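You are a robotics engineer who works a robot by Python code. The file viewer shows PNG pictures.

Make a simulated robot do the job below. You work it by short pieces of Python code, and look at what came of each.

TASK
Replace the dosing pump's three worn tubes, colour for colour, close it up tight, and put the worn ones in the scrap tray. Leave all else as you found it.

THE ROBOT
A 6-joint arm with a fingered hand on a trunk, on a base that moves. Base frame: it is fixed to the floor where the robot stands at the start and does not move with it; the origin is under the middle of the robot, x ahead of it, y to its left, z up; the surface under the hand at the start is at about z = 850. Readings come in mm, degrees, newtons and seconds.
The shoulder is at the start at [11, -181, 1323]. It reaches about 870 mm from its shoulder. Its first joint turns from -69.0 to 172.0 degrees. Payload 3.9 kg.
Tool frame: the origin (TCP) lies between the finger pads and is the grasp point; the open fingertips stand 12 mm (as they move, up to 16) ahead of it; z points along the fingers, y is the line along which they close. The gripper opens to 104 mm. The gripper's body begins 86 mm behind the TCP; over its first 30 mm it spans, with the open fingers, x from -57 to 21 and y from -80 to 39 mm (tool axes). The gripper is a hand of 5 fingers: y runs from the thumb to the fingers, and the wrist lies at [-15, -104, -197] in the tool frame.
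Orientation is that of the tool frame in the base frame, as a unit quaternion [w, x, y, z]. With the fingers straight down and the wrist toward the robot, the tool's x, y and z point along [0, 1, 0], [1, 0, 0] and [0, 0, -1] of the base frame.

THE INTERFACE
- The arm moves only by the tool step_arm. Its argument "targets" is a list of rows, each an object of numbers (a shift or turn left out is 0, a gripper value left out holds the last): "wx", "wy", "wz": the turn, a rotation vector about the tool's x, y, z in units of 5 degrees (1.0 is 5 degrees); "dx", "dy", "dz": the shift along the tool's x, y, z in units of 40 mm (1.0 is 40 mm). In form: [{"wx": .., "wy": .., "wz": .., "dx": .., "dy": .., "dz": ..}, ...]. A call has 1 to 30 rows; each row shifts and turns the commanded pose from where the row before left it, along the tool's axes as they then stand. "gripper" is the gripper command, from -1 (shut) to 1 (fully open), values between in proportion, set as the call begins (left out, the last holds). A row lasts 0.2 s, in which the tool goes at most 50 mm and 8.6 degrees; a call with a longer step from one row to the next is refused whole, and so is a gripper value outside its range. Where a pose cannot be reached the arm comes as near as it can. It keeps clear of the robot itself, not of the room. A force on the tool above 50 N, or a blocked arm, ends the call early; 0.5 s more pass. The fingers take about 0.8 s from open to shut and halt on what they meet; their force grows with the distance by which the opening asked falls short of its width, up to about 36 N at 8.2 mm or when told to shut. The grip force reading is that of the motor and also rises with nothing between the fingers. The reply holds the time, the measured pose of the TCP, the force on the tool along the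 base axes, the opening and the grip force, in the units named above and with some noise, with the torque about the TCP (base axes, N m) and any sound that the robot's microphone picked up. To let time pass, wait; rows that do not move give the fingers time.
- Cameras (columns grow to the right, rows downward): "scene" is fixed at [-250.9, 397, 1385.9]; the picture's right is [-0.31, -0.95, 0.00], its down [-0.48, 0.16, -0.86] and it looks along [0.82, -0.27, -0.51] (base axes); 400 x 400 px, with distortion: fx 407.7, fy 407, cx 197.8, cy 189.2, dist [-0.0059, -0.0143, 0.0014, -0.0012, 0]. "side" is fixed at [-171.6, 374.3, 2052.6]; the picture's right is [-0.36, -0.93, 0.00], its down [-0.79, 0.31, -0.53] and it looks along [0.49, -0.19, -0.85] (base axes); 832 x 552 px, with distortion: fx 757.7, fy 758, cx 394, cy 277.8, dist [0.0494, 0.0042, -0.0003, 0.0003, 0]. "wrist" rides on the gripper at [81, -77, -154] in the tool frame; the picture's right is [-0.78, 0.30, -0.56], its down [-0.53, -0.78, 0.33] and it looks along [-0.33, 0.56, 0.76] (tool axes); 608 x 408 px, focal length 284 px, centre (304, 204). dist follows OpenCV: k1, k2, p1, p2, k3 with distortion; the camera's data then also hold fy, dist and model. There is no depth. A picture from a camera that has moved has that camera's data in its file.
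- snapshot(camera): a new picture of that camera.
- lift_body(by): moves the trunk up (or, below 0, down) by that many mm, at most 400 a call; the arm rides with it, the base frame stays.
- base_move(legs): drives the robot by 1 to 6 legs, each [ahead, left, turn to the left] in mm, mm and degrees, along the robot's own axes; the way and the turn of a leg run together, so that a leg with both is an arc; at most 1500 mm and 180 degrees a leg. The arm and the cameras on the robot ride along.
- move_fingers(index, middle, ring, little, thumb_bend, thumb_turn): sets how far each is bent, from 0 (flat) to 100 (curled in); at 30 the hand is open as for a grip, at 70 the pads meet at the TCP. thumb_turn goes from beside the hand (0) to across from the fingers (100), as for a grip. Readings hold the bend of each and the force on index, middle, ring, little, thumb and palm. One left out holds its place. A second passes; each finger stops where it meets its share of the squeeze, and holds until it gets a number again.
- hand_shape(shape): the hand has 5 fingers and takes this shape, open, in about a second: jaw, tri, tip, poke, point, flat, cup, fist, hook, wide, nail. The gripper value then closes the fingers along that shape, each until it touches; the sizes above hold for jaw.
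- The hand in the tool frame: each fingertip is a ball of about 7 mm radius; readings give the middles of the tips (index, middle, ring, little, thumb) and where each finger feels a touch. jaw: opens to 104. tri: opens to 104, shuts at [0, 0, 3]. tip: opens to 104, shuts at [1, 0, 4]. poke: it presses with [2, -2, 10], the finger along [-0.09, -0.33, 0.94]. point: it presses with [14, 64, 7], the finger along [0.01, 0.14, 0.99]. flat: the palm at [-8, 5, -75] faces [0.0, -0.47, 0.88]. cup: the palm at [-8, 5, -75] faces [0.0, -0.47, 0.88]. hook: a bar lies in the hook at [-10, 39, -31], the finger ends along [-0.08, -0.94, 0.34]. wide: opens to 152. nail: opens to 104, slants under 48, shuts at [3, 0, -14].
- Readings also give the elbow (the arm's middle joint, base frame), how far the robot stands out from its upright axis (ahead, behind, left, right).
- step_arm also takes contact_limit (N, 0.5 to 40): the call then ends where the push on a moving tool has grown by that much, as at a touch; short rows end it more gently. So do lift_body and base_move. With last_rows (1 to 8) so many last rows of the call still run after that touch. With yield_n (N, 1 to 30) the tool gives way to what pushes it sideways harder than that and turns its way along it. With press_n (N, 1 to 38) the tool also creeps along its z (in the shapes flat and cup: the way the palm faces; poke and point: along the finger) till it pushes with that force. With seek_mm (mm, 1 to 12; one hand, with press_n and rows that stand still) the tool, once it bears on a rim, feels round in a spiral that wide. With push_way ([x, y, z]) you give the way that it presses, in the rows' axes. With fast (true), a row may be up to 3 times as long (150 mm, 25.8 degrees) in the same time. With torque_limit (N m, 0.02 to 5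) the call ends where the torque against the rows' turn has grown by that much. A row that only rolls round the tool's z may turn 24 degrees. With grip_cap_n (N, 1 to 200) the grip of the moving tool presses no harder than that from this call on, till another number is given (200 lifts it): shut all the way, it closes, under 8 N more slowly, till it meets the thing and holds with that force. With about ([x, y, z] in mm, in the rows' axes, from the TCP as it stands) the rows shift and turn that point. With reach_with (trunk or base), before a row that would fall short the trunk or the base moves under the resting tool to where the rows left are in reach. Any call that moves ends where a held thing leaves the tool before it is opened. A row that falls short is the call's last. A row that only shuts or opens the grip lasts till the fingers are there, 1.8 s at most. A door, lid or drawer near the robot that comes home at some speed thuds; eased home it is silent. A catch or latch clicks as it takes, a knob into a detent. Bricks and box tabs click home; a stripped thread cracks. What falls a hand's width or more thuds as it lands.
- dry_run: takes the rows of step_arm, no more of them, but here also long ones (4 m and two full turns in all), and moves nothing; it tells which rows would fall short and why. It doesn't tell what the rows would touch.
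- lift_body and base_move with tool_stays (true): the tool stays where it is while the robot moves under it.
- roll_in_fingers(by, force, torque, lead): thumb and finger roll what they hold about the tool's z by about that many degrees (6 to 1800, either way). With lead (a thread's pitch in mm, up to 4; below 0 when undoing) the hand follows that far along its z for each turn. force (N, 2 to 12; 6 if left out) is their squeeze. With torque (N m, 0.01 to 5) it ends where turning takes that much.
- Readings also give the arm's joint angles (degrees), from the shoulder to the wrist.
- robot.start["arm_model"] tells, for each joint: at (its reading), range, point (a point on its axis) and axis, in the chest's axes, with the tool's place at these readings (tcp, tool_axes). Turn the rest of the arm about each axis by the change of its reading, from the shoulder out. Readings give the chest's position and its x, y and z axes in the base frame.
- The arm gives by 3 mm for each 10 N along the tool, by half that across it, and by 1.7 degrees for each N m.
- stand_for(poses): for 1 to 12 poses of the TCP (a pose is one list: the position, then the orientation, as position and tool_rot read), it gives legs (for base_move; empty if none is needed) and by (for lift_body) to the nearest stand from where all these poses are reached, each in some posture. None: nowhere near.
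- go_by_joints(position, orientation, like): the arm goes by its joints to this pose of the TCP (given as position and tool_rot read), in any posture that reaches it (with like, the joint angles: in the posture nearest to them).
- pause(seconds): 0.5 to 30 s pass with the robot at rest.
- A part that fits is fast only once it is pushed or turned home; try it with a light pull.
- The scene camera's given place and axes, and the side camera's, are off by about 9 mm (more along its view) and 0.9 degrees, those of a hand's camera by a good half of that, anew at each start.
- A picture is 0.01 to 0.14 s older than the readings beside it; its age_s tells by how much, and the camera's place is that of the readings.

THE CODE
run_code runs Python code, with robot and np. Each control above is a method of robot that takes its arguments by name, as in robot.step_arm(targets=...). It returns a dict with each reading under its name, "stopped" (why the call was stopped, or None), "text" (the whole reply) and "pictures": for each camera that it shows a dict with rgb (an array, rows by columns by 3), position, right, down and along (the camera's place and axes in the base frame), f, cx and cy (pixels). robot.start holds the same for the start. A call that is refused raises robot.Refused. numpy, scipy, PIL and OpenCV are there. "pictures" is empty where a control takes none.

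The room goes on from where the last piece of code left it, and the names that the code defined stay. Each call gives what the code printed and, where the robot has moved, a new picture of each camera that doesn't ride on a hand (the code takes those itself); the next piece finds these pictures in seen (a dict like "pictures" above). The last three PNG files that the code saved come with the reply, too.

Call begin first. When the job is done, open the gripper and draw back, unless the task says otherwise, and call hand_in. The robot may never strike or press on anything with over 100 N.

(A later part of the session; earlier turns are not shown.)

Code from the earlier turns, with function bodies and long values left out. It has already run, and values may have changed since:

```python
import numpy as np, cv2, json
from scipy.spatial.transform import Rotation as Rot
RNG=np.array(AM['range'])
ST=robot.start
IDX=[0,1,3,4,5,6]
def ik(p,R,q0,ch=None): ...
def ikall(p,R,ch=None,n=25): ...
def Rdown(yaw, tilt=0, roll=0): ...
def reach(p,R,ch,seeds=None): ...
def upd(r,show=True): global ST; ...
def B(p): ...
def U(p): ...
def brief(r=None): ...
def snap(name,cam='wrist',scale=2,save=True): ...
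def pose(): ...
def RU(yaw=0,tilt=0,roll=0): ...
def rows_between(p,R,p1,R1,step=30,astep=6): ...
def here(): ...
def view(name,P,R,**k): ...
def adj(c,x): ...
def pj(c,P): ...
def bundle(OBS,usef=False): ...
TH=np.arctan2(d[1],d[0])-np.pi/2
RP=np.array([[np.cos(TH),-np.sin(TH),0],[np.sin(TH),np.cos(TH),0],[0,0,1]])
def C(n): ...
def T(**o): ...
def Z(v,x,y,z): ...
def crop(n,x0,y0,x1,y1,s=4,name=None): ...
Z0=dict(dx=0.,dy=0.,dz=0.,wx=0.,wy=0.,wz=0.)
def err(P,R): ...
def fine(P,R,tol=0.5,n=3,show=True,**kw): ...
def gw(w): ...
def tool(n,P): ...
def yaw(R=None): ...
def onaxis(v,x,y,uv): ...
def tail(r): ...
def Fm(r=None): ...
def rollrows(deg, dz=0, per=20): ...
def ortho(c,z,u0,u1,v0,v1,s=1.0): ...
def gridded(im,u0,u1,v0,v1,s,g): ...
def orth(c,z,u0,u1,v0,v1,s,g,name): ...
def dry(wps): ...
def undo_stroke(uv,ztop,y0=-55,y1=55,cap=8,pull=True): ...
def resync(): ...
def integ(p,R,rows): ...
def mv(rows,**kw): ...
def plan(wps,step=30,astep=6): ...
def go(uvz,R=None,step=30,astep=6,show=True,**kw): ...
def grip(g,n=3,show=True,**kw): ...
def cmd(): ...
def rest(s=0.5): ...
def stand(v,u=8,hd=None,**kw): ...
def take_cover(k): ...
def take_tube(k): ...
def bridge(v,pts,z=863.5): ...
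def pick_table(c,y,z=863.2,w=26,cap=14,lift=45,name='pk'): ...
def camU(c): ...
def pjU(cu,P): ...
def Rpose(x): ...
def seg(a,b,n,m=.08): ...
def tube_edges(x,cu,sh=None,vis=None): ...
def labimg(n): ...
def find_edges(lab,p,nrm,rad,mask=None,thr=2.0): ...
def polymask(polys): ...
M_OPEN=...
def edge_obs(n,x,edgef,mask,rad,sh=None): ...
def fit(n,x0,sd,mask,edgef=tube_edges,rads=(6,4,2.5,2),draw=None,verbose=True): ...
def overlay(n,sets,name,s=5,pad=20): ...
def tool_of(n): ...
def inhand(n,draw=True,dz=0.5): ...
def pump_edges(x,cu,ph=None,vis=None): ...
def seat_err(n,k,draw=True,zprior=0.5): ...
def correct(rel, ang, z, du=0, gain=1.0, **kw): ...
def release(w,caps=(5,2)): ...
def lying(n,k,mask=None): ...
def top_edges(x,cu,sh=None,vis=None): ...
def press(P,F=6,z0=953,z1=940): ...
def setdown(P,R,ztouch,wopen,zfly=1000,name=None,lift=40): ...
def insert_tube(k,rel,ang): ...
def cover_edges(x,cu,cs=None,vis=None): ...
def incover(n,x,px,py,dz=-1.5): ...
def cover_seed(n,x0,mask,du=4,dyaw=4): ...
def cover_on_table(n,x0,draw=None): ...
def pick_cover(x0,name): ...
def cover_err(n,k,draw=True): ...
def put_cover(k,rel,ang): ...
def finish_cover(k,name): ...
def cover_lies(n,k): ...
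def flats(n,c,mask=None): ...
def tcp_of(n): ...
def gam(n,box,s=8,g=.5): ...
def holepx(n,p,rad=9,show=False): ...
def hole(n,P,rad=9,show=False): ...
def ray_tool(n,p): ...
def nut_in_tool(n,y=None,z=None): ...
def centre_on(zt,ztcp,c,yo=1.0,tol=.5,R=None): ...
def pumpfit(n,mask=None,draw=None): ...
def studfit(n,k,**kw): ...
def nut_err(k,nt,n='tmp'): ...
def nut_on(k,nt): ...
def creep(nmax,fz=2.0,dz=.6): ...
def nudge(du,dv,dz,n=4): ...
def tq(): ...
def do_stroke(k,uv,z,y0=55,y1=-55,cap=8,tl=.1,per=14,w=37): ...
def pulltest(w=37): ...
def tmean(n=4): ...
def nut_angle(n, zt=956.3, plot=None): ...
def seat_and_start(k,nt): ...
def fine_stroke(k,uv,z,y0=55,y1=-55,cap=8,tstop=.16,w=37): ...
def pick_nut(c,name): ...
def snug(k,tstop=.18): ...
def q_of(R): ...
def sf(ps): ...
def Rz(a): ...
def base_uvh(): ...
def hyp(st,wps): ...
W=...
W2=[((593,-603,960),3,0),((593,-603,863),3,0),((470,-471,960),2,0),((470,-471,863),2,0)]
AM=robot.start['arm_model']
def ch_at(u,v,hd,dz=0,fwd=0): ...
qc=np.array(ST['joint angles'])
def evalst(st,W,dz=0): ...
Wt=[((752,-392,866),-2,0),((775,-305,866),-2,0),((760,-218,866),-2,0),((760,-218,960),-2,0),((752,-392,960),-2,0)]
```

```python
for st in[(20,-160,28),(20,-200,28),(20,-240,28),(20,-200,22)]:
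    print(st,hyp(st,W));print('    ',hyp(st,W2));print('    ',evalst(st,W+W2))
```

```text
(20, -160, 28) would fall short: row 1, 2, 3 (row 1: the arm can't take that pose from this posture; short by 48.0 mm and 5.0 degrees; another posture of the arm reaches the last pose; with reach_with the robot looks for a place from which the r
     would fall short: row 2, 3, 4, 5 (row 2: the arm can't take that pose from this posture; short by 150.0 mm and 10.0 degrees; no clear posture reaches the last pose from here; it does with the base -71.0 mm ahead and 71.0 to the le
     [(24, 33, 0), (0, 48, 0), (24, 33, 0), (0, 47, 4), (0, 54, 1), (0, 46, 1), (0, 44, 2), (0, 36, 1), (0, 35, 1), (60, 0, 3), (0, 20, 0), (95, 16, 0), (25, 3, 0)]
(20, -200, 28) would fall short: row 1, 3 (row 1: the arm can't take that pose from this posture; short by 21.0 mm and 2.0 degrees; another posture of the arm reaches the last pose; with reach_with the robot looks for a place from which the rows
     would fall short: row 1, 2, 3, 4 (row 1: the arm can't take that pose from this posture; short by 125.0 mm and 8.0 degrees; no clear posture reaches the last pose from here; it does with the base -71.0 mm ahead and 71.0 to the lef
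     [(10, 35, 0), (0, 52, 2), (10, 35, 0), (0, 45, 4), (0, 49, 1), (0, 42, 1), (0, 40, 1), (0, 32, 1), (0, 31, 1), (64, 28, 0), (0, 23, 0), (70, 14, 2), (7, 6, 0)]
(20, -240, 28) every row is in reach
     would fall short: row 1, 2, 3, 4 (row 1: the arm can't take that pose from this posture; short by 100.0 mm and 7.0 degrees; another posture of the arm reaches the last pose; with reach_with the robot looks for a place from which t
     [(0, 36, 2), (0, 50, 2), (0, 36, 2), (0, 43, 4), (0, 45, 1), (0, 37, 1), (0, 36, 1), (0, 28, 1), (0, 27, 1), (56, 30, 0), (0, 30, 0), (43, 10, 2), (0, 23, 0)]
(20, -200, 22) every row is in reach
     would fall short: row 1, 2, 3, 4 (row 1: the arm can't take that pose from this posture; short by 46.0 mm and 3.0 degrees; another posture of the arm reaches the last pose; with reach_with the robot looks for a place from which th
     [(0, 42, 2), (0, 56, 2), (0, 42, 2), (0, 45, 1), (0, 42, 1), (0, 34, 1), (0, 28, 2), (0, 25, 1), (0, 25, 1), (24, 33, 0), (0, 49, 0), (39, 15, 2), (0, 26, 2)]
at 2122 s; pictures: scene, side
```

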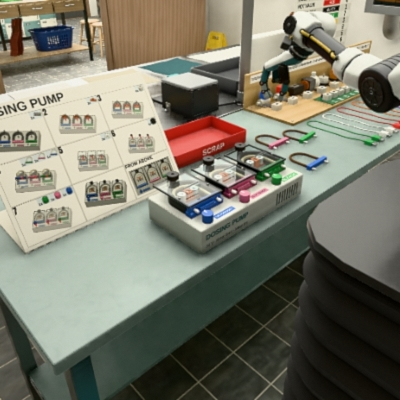

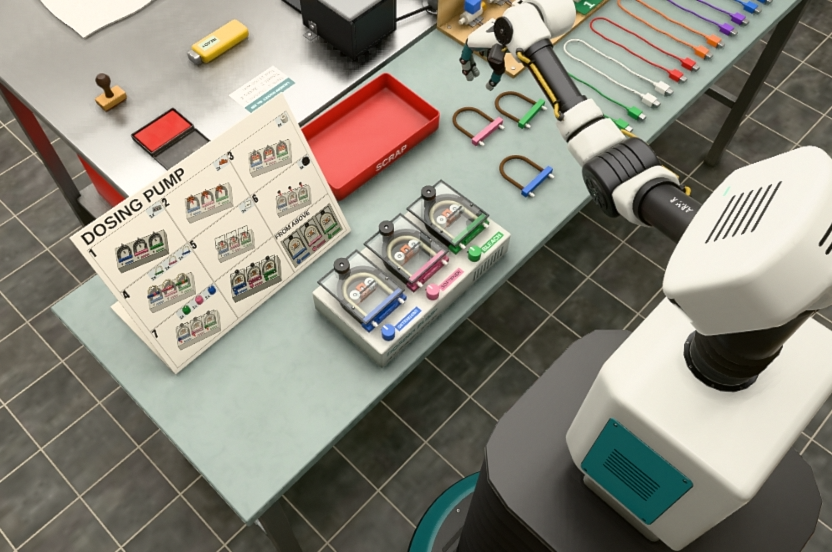

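```python
def hyp(st,wps,step=60):
    u0,v0,h0=base_uvh();Q=Rz(h0-st[2]);out=[]
    for P,yw,tl in wps:
        p=Q@(np.array(P,float)-[st[0],st[1],0])+[u0,v0,0];out.append((p,RU(yw+h0-st[2],tl)))
    return dry(out).replace('\n',' ')[:160]
Wa=[((640,-440,960),0,0),((627,-500,900),0,0),((627,-500,863),0,0),((627,-500,935),0,0),((752,-392,935),-2,0),((775,-305,935),-2,0),((760,-218,935),-2,0),((760,-218,866),-2,0),((775,-305,866),-2,0),((752,-392,866),-2,0)]
Wb=[((640,-440,960),0,0),((627,-520,910),0,0),((593,-602,900),5,0),((593,-602,863),5,0),((593,-602,895),5,0),((627,-500,900),0,0)]
Wc=[((640,-440,960),0,0),((560,-470,905),0,0),((470,-471,895),2,0),((470,-471,863),2,0),((470,-471,890),2,0),((627,-480,900),0,0)]
for st in[(20,-240,22),(20,-280,22),(20,-280,25),(20,-320,27)]:
    print(st,'\n a',hyp(st,Wa),'\n b',hyp(st,Wb),'\n c',hyp(st,Wc));print('    ',evalst(st,Wa[-3:]+Wb[2:4]+Wc[2:4]))
```

```text
(20, -240, 22) 
 a every row is in reach 
 b every row is in reach 
 c every row is in reach
     [(0, 3, 2), (4, 0, 2), (29, 0, 2), (116, 0, 2), (103, 0, 2), (244, 0, 2), (229, 0, 2)]
(20, -280, 22) 
 a would fall short: row 8, 9 (row 8: joint 3 at its end (1 is at the shoulder); short by 21.0 mm and 0.0 degrees; another posture of the arm reaches the last pose 
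 b every row is in reach 
 c every row is in reach
     [(11, 3, 2), (2, 5, 2), (0, 34, 1), (0, 44, 2), (0, 50, 2), (0, 18, 2), (0, 24, 2)]
(20, -280, 25) 
 a every row is in reach 
 b every row is in reach 
 c every row is in reach
     [(3, 3, 2), (0, 22, 2), (0, 37, 1), (0, 40, 0), (0, 47, 0), (0, 17, 2), (0, 23, 2)]
(20, -320, 27) 
 a would fall short: row 8 (row 8: the arm is stretched; short by 18.0 mm and 0.0 degrees; another posture of the arm reaches the last pose; with reach_with the ro 
 b every row is in reach 
 c every row is in reach
     [(11, 2, 2), (0, 16, 2), (0, 35, 1), (0, 39, 2), (0, 45, 2), (0, 17, 2), (0, 22, 2)]
at 2122 s; pictures: scene, side
```

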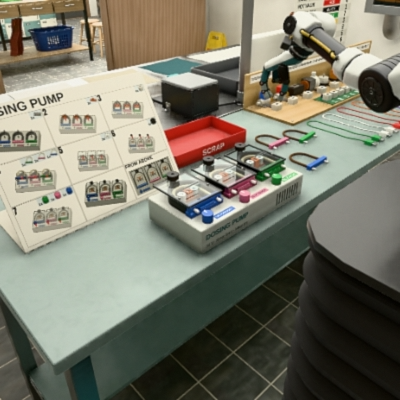

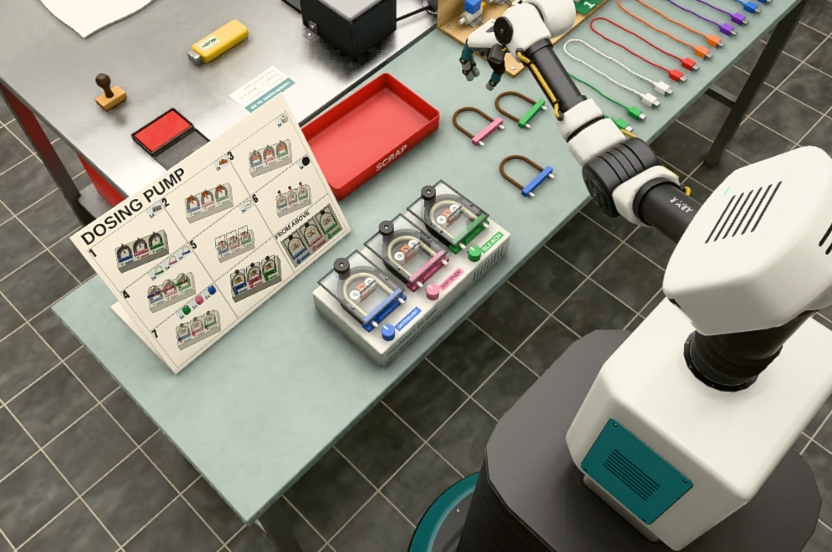

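```python
def onv(n,x2,y2,v):
    cu=camU(C(n));d=cu[1].T@np.r_[(np.array([x2,y2])/2-[304,204])/cu[2],1];return (cu[0]+d*(v-cu[0][1])/d[1]).round(1)
print(onv('s8bl',1103,100,-129),onv('s8bl',890,285,-129),onv('s8',535,8,-129),onv('s8',351,289,-129))
go((610,-450,1000),RU(0),show=False)
stand(-130,u=8)   # the hand rides along over free table
print(here())
```

```text
[ 800.1 -129.  1117.8] [ 747.5 -129.  1015.6] [ 748.8 -129.   985.8] [ 656.4 -129.   851.7]
base [   9.6 -128.8    0. ] -0.1 tcp [ 613.3 -559.8  999.8] -0.1 None
[ 613.3 -559.8  999.8]
at 2126 s; pictures: scene, side
```

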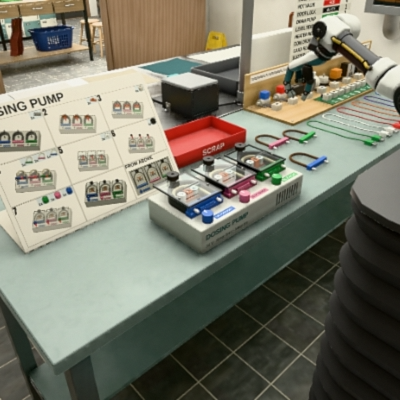

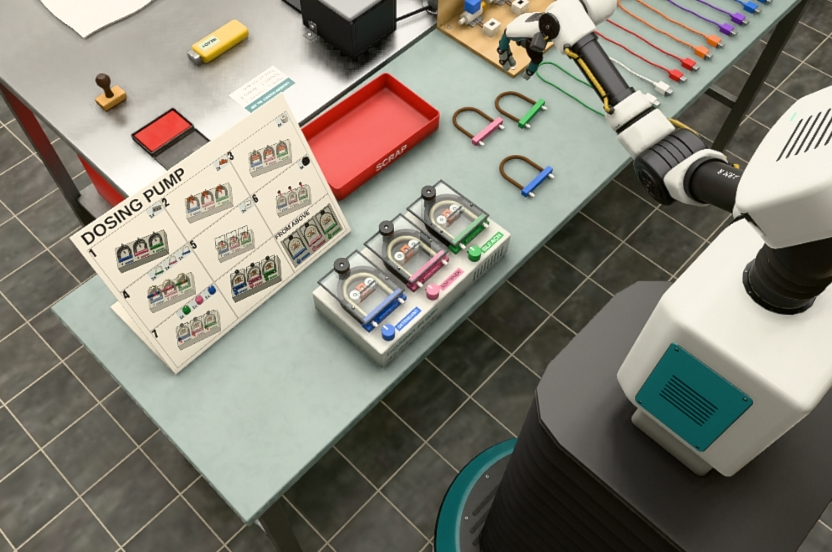

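```python
go((630,-480,975),RU(0))
stand(-245,u=16,hd=24,tool_stays=True)
print(ST['joint angles'],U(ST['elbow']),ST['stands out'])
print(dry([(P,RU(y,t)) for P,y,t in Wa]));print(dry([(P,RU(y,t)) for P,y,t in Wb]));print(dry([(P,RU(y,t)) for P,y,t in Wc]))
```

```text
t 2126.7 uvz [ 628.4 -478.2  975.2] F [-0.  -0.1 -0.2] T [-0.02, -0.0, 0.02] w 27.4 gf 0.0 ff [0.1, 0.0, 0.0, 0.1, 0.0, 0.1] stop None
base [  15.3 -244.1    0. ] 23.8 tcp [ 627.8 -479.4  979.1] 0.1 None
[6.1, 43.1, 0.0, 106.1, 24.7, -76.5, 34.2] [ 238.2 -594.6 1086.7] [520.0, 316.0, 284.0, 526.0]
every row is in reach
every row is in reach
every row is in reach
at 2134 s; pictures: scene, side
```

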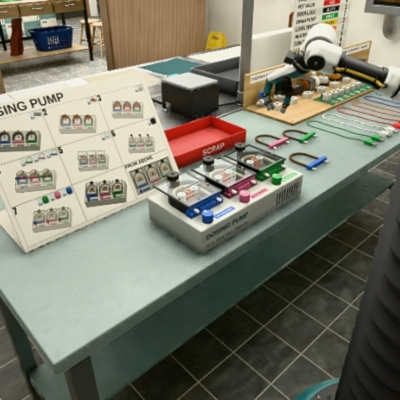

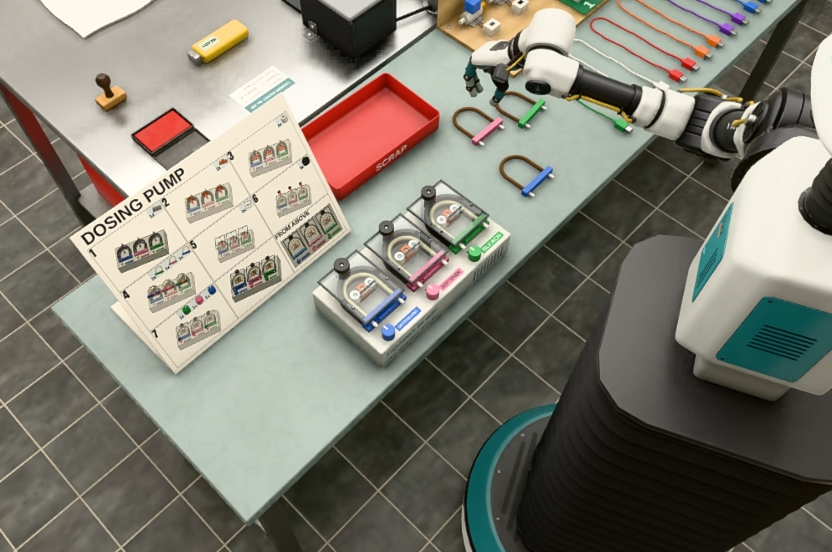

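```python
def tube_at(n,x0,draw=None):
    return fit(n,(x0[0],x0[1],863.8,x0[2],0,0),(5,5,.5,4,.3,.3),M_OPEN,rads=(9,6,4,2.5,2),draw=draw)
xg=tube_at('ty2',(592.3,-602,5));xp_=tube_at('ty2',(627.5,-500,0))
go((640,-530,925),RU(0),step=15,show=False);rest();snap('w_p',save=False)
x=tube_at('w_p',(xp_[0],xp_[1],xp_[3]),'fw')
if np.hypot(*(x[:2]-xp_[:2]))<5:
    c=(x[:2]+xp_[:2])/2
    print(pick_table(c,x[3],z=863.3,lift=40,name='wpk'))
```

```text
ty2 fit [591.85, -606.67, 863.67, 5.98, 0.16, 0.09] n 135 med 0.17 sd [0.09, 0.32, 0.47, 0.18, 0.26, 0.22]
ty2 fit [627.2, -503.31, 863.38, -0.23, 0.25, -0.03] n 199 med 0.22 sd [0.12, 0.17, 0.4, 0.17, 0.2, 0.26]
w_p fit [627.43, -504.88, 863.54, -0.22, 0.2, -0.04] n 208 med 0.25 sd [0.11, 0.12, 0.33, 0.14, 0.16, 0.24]
t 2144.5 uvz [ 626.7 -504.5  862.6] F [-0.1  0.5 -0.3] T [0.03, 0.01, 0.02] w 8.7 gf 13.9 ff [6.9, 6.3, 0.1, 0.0, 13.0, 0.0] stop None
  tips [[7.5, 10.1, 4.6], [-9.3, 10.7, 3.8], [-25.1, -6.5, -62.8], [-36.1, -8.3, -68.3], [-0.5, -12.5, 3.2]] [[9.6, 5.6, 3.9], [-8.1, 5.3, 4.2], None, None, [-0.2, -6.8, 3.3]]
t 2146.7 uvz [ 628.4 -503.5  901.5] F [ 0.1 -0.3 -0.2] T [0.01, -0.0, 0.03] w 8.6 gf 14.1 ff [6.8, 6.6, 0.0, 0.1, 13.3, 0.0] stop None
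True
at 2147 s; pictures: scene, side, fw.png, wpk1.png, wpk2.png
```

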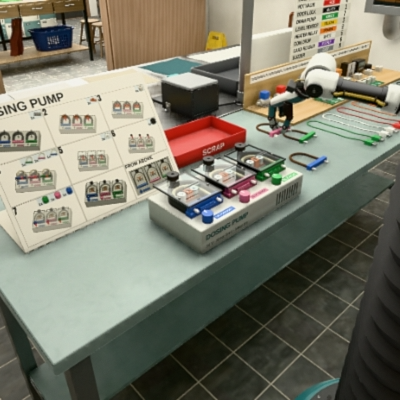

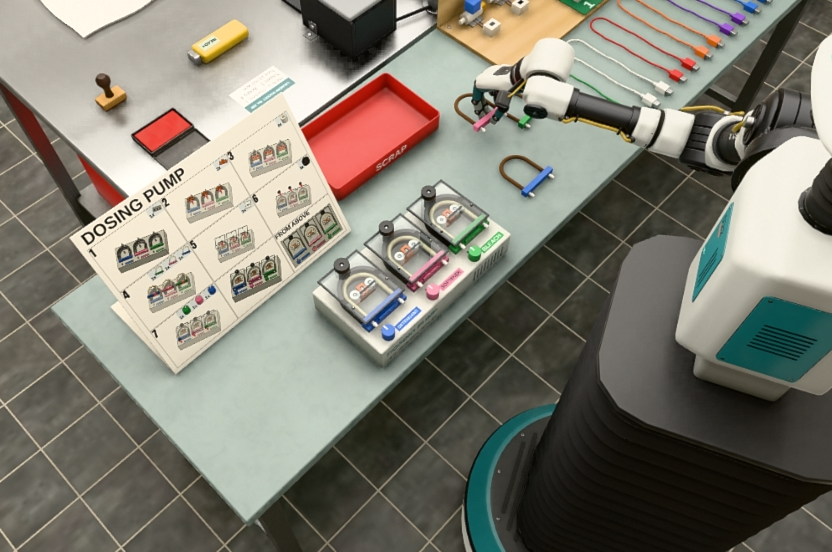

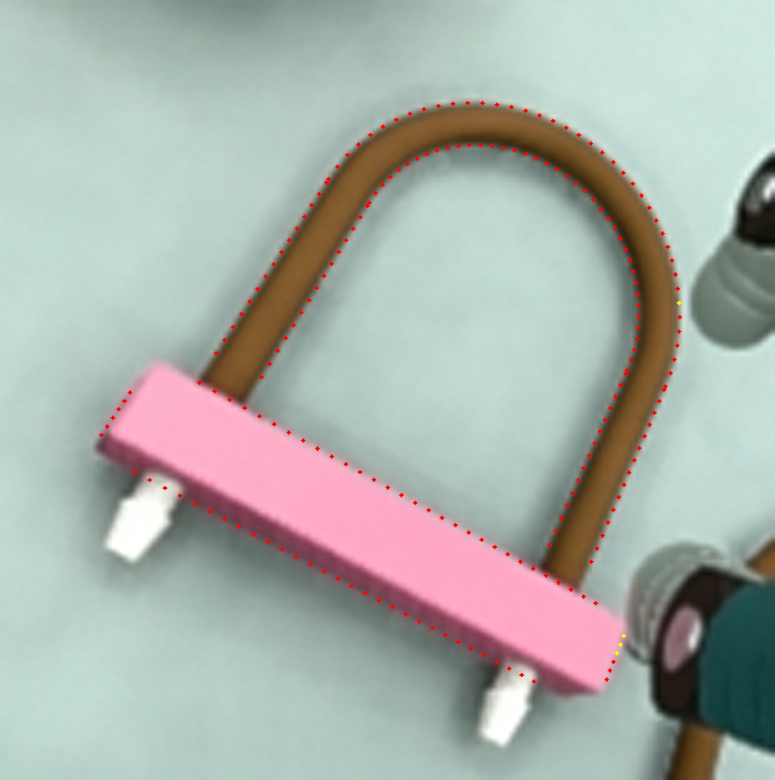

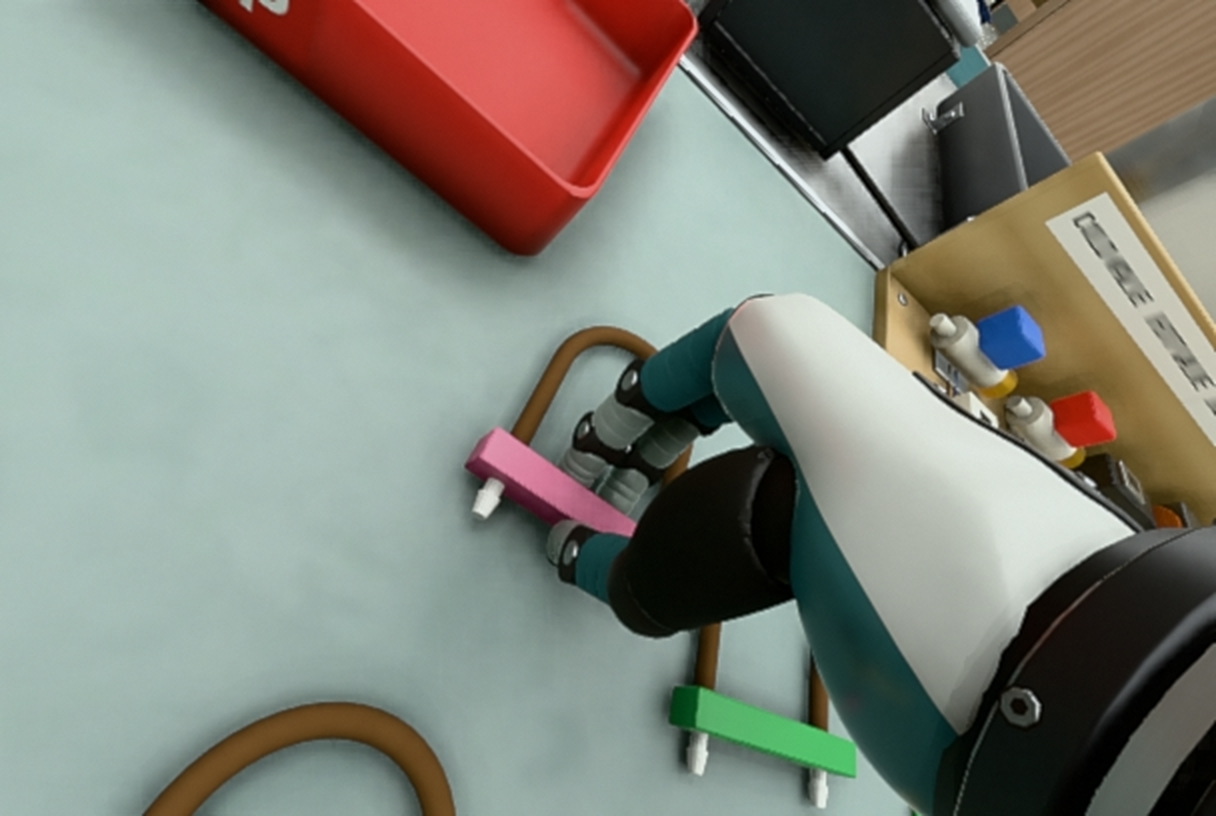

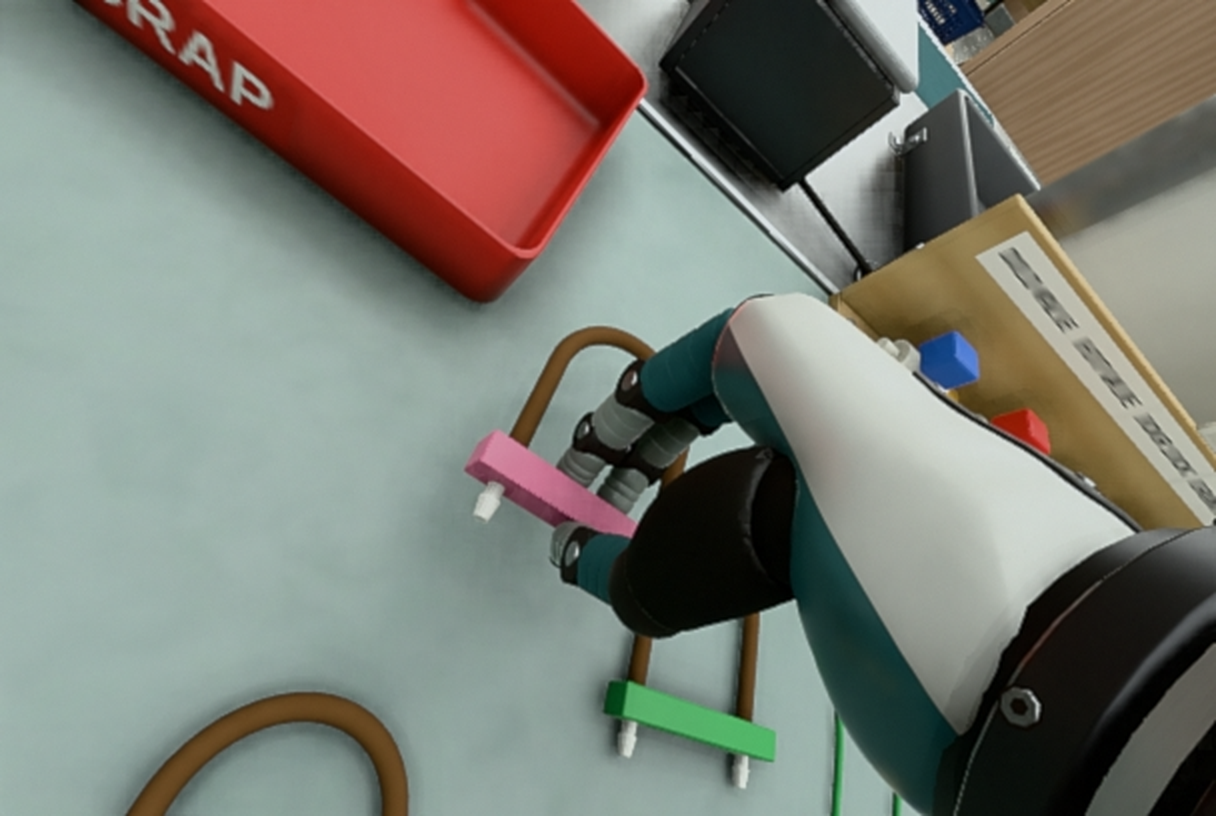

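```python
print('NR',T(wpk1=(588,194),wpk2=(531,254),ty2=(463,406),ty1=(553,409)),'FR',T(wpk1=(696,25),wpk2=(646,85),ty2=(570,233),ty1=(576,207)))
go((630,-495,940),RU(0),step=15,show=False)
go((750,-390,945),RU(-2),step=20,show=False);rest();snap('ty3')
go((765,-290,945),RU(-2),step=20,contact_limit=5);rest();snap('ty4')
```

```text
NR (array([ 710.1, -444. ,  898. ]), [1.3, 1.1, 1.0, 1.1]) FR (array([ 872.2, -451.1,  895.2]), [1.3, 0.6, 2.7, 1.2])
t 2156.0 uvz [ 765.3 -291.6  945.7] F [ 0.4 -0.5 -0.6] T [-0.0, 0.02, 0.03] w 8.4 gf 13.7 ff [7.3, 7.2, 0.0, 0.1, 14.3, 0.0] stop None
at 2156 s; pictures: scene, side, ty3.png, ty4.png
```

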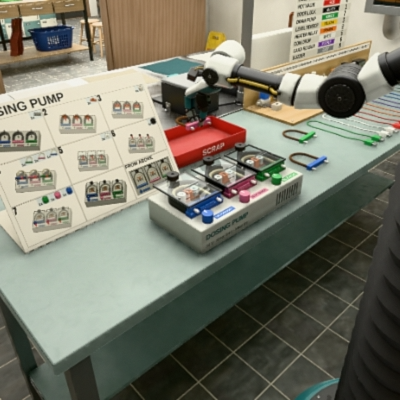

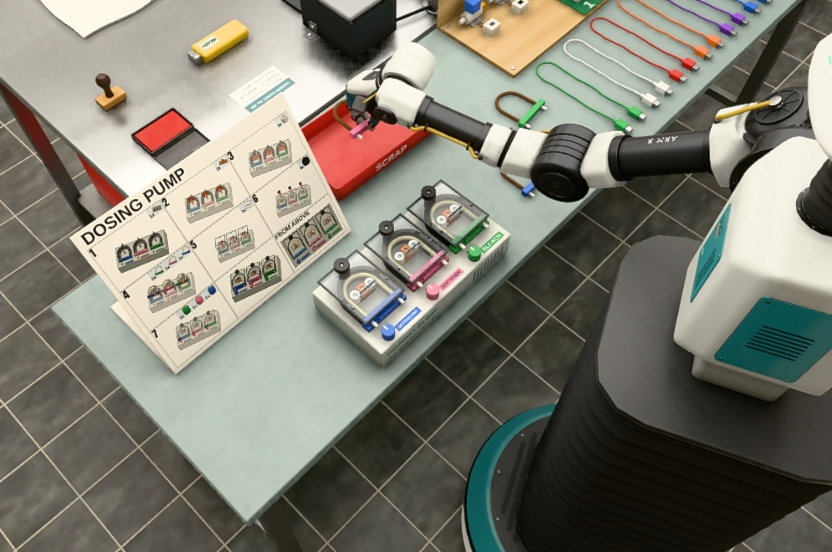

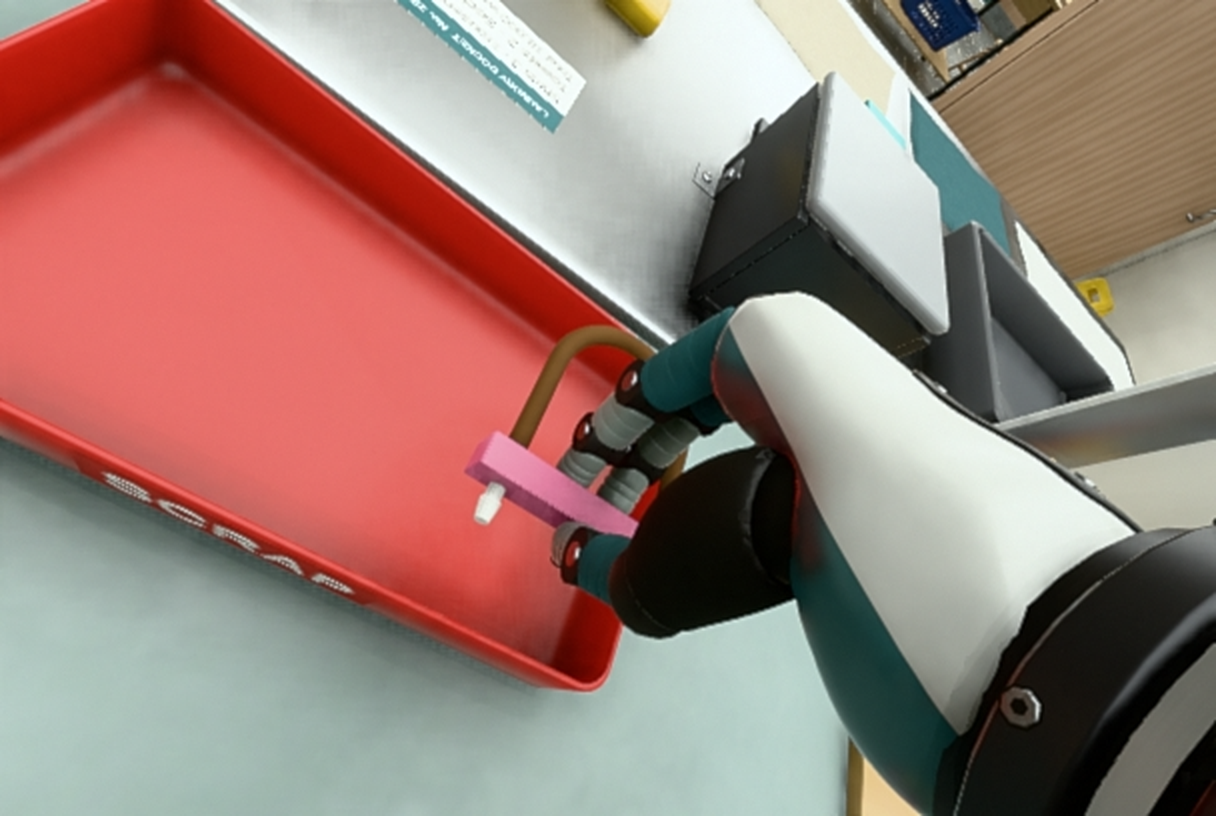

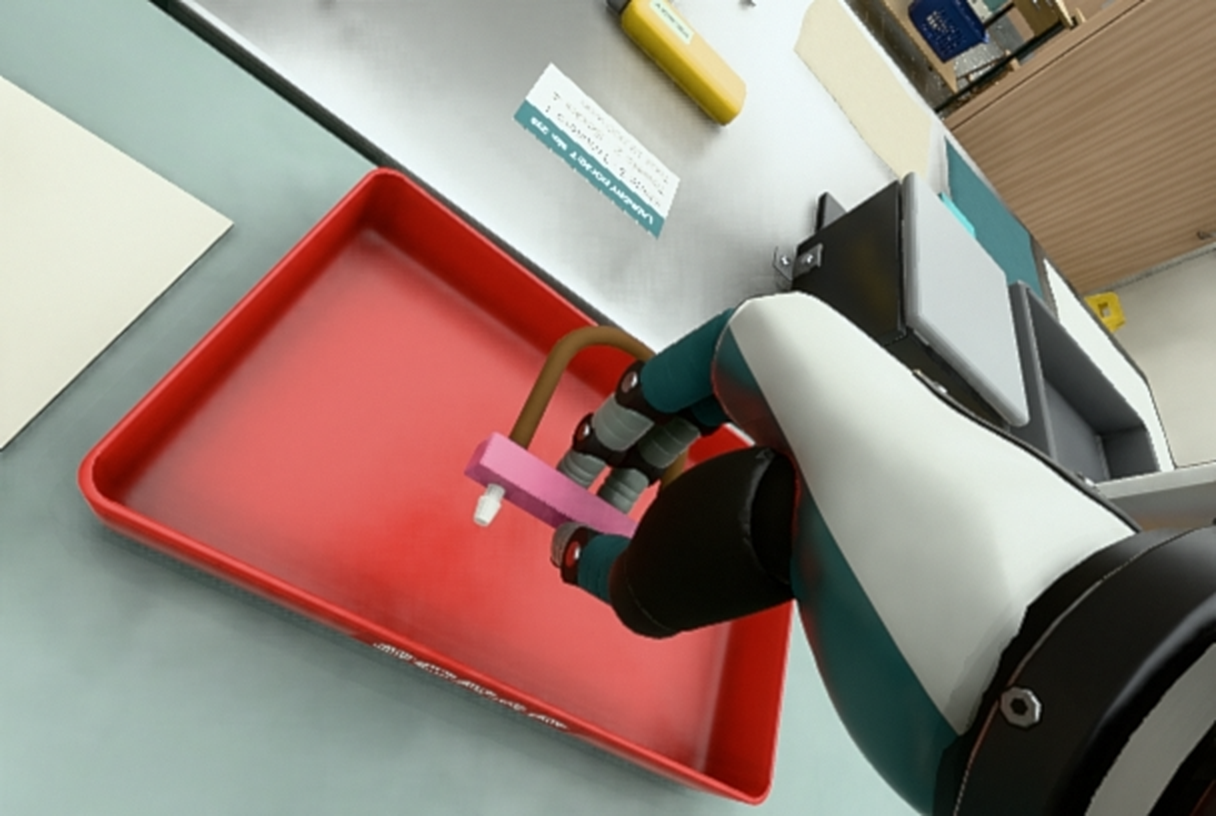

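```python
print('rim left',[Z('ty4',*p,896.5).tolist() for p in[(110,440),(240,308),(360,184)]])
print('rim near',[Z('ty4',*p,896.5).tolist() for p in[(110,505),(420,648),(735,792)]])
print('rim far',[Z('ty4',*p,896.5).tolist() for p in[(410,180),(560,308)]])
print('rim right',[Z('ty4',*p,896.5).tolist() for p in[(769,780),(789,620)]])
print('floor left',[Z('ty4',*p,854).tolist() for p in[(140,478),(250,360),(350,245)]],'far',[Z('ty4',*p,854).tolist() for p in[(400,250),(530,345)]],'right',[Z('ty4',*p,854).tolist() for p in[(706,760),(727,640)]])
for P in[(772,-220,866),(778,-222,866),(755,-306,866),(770,-395,866)]: print(P,dry([((P[0],P[1],940),RU(-2)),(P,RU(-2))])[:120])
```

```text
rim left [[733.149955123428, -159.94406740883977, 896.5], [789.8658944348948, -162.03491386011657, 896.5], [866.9087009214182, -164.31026335198933, 896.5]]
rim near [[717.4386678541301, -170.74446911983324, 896.5], [713.4304642406335, -270.05950122048904, 896.5], [707.6150134896073, -425.55875024886365, 896.5]]
rim far [[885.7153680844374, -178.01500051814693, 896.5], [875.9311797624748, -265.1689138827002, 896.5]]
rim right [[717.0682907197545, -445.8259019017453, 896.5], [791.4299683805675, -448.72370194660306, 896.5]]
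floor left [[734.6583724575796, -164.9279586511421, 854.0], [792.3504648847686, -167.90408063553025, 854.0], [867.9006682480479, -169.50848702635957, 854.0]] far [[882.4394069064176, -188.47582597187468, 854.0], [878.5347750465214, -270.07782610460424, 854.0]] right [[720.0158305912352, -446.4865364787936, 854.0], [781.5848953464816, -448.17714027186673, 854.0]]
(772, -220, 866) would fall short: row 2 (row 2: the arm is stretched; short by 25.0 mm and 0.0 degrees; the last pose is in reach with t
(778, -222, 866) would fall short: row 2 (row 2: joint 3 at its end (1 is at the shoulder); short by 38.0 mm and 0.0 degrees; the last po
(755, -306, 866) every row is in reach
(770, -395, 866) every row is in reach
at 2156 s; pictures: scene, side
```

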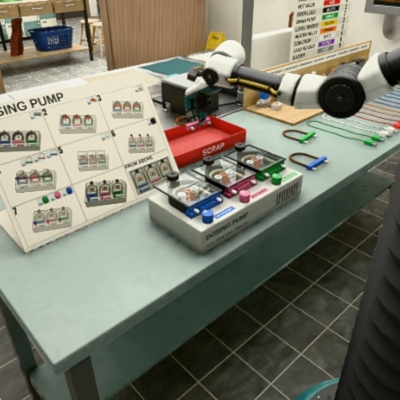

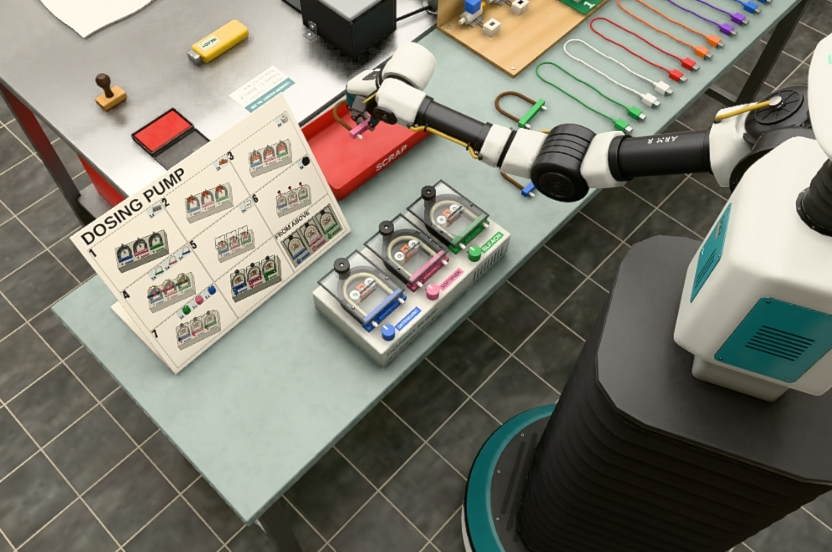

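```python
SL={'L':(756,-219),'M':(776,-307),'R':(750,-395)}
for k,P in SL.items(): print(k,dry([((P[0],P[1],940),RU(-2)),((P[0],P[1],862),RU(-2))])[:120])
def into_tray(k,name):
    P=SL[k];R=RU(-2)
    go((P[0],P[1],935),R,step=15,contact_limit=5,show=False)
    if ST['stopped']: brief();return False
    go((P[0],P[1],876),R,step=5,contact_limit=3,show=False)
    if ST['stopped']: brief();return False
    go((P[0],P[1],860),R,step=.9,contact_limit=1.8,show=False);rest()
    for i in range(4):
        if Fm()[2]>0.9: break
        mv([dict(dz=0.8/40)]+[dict(Z0)]*3)
    print('down at',here(),Fm())
    if abs(here()[2]-866)>6: print('unexpected height');return False
    release(26);rest()
    p=cmd();go((p[0],p[1],900),R,step=5,contact_limit=3,show=False)
    go((p[0]-5,p[1]-30,945),R,step=10,contact_limit=4,show=False);rest();snap(name);return True
print(into_tray('L','ty5'))
```

```text
L every row is in reach
M every row is in reach
R every row is in reach
down at [ 755.5 -219.6  866. ] [-0.   0.3  1.1]
eased [1.6, 1.8, 0.1, 0.1, 3.0, 0.0] [0.1 0.  1.5]
True
at 2178 s; pictures: scene, side, ty5.png
```

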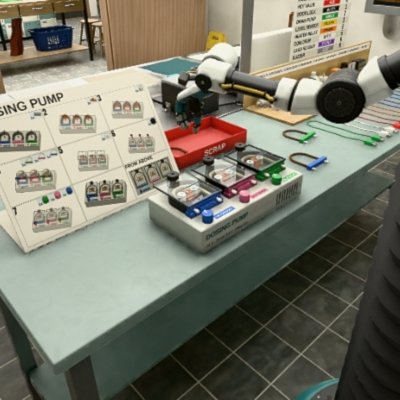

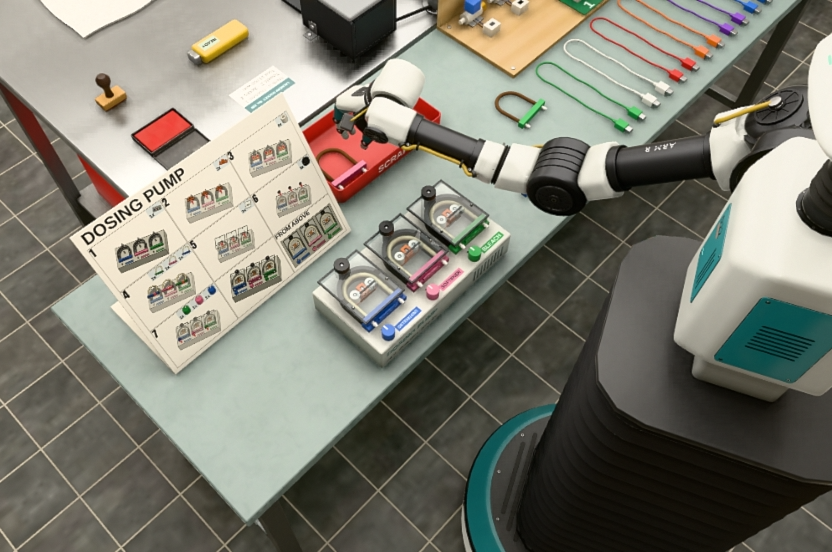

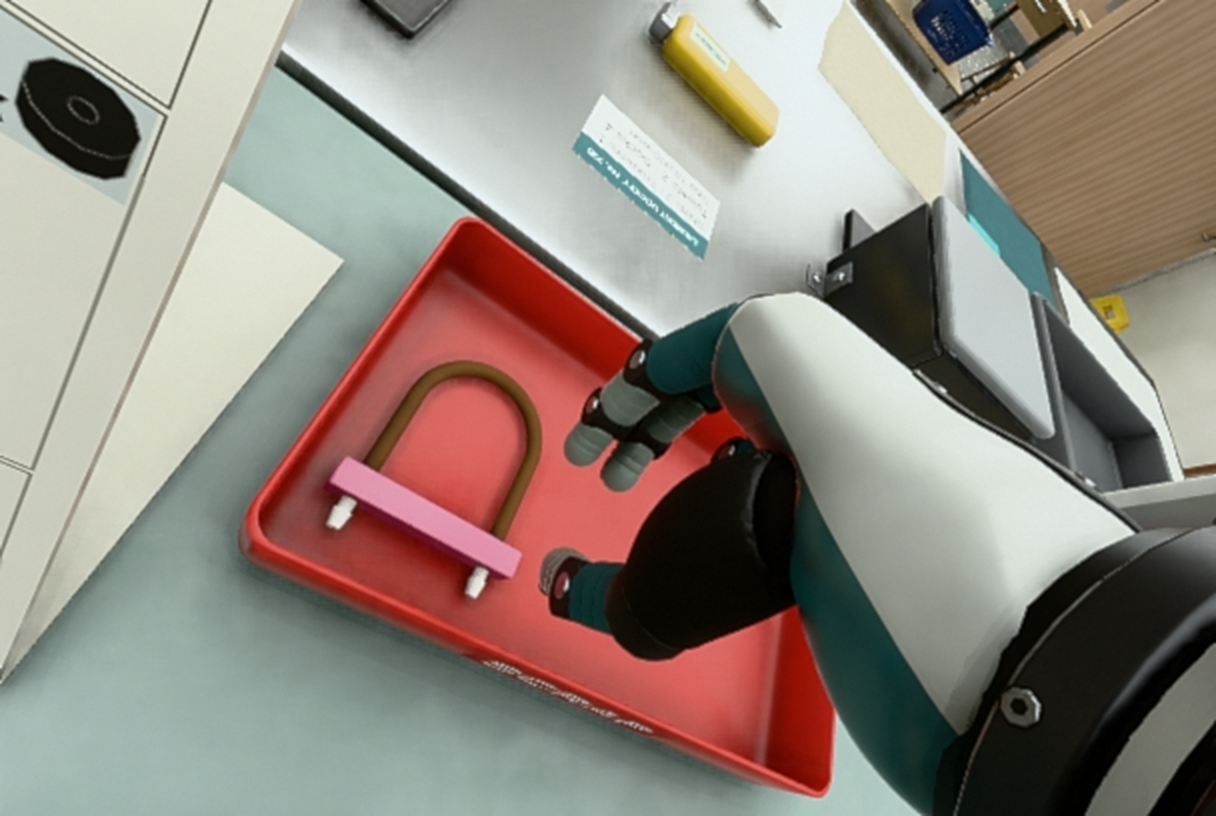

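```python
print(fit('ty5',(755.5,-219.6,866.5,-2,0,0),(5,5,1,4,.3,.3),M_OPEN,rads=(9,6,4,2.5,2)))
print(dry([((720,-400,945),RU(0)),((630,-520,925),RU(0)),((600,-610,900),RU(6)),((592,-606,863),RU(6))]))
go((720,-400,945),RU(0),show=False)
go((630,-520,925),RU(0),show=False)
go((597,-608,900),RU(6),step=15,contact_limit=5,show=False);rest();snap('w_g',save=False)
x=tube_at('w_g',(xg[0],xg[1],xg[3]),'fw')
if np.hypot(*(x[:2]-xg[:2]))<5:
    c=(x[:2]+xg[:2])/2
    print(pick_table(c,(x[3]+xg[3])/2,z=863.3,lift=32,name='wgk'))
```

```text
ty5 fit [749.77, -220.74, 867.91, -1.65, 0.11, -0.04] n 211 med 0.11 sd [0.15, 0.15, 0.41, 0.15, 0.18, 0.25]
[ 749.8 -220.7  867.9   -1.6    0.1   -0. ]
every row is in reach
w_g fit [592.78, -608.66, 863.87, 6.13, -0.17, -0.07] n 136 med 0.25 sd [0.17, 0.15, 0.35, 0.18, 0.19, 0.25]
t 2194.4 uvz [ 592.5 -608.3  864.5] F [-0.8 -0.2  0.7] T [-0.01, -0.02, -0.01] w 5.7 gf 13.8 ff [7.0, 6.5, 0.1, 0.1, 13.6, 0.1] stop None
  tips [[9.1, 8.3, 4.3], [-7.1, 9.5, 4.2], [-25.4, -5.6, -61.9], [-36.3, -7.4, -67.4], [0.0, -13.3, 2.6]] [[8.9, 3.1, 4.2], [-7.9, 5.4, 3.4], None, None, [0.8, -7.7, 3.0]]
t 2196.1 uvz [ 592.8 -607.5  895.8] F [-0.6 -0.8 -1. ] T [-0.01, -0.04, 0.0] w 5.2 gf 13.9 ff [8.5, 6.6, 0.0, 0.0, 15.0, 0.0] stop None
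True
at 2197 s; pictures: scene, side, fw.png, wgk1.png, wgk2.png
```

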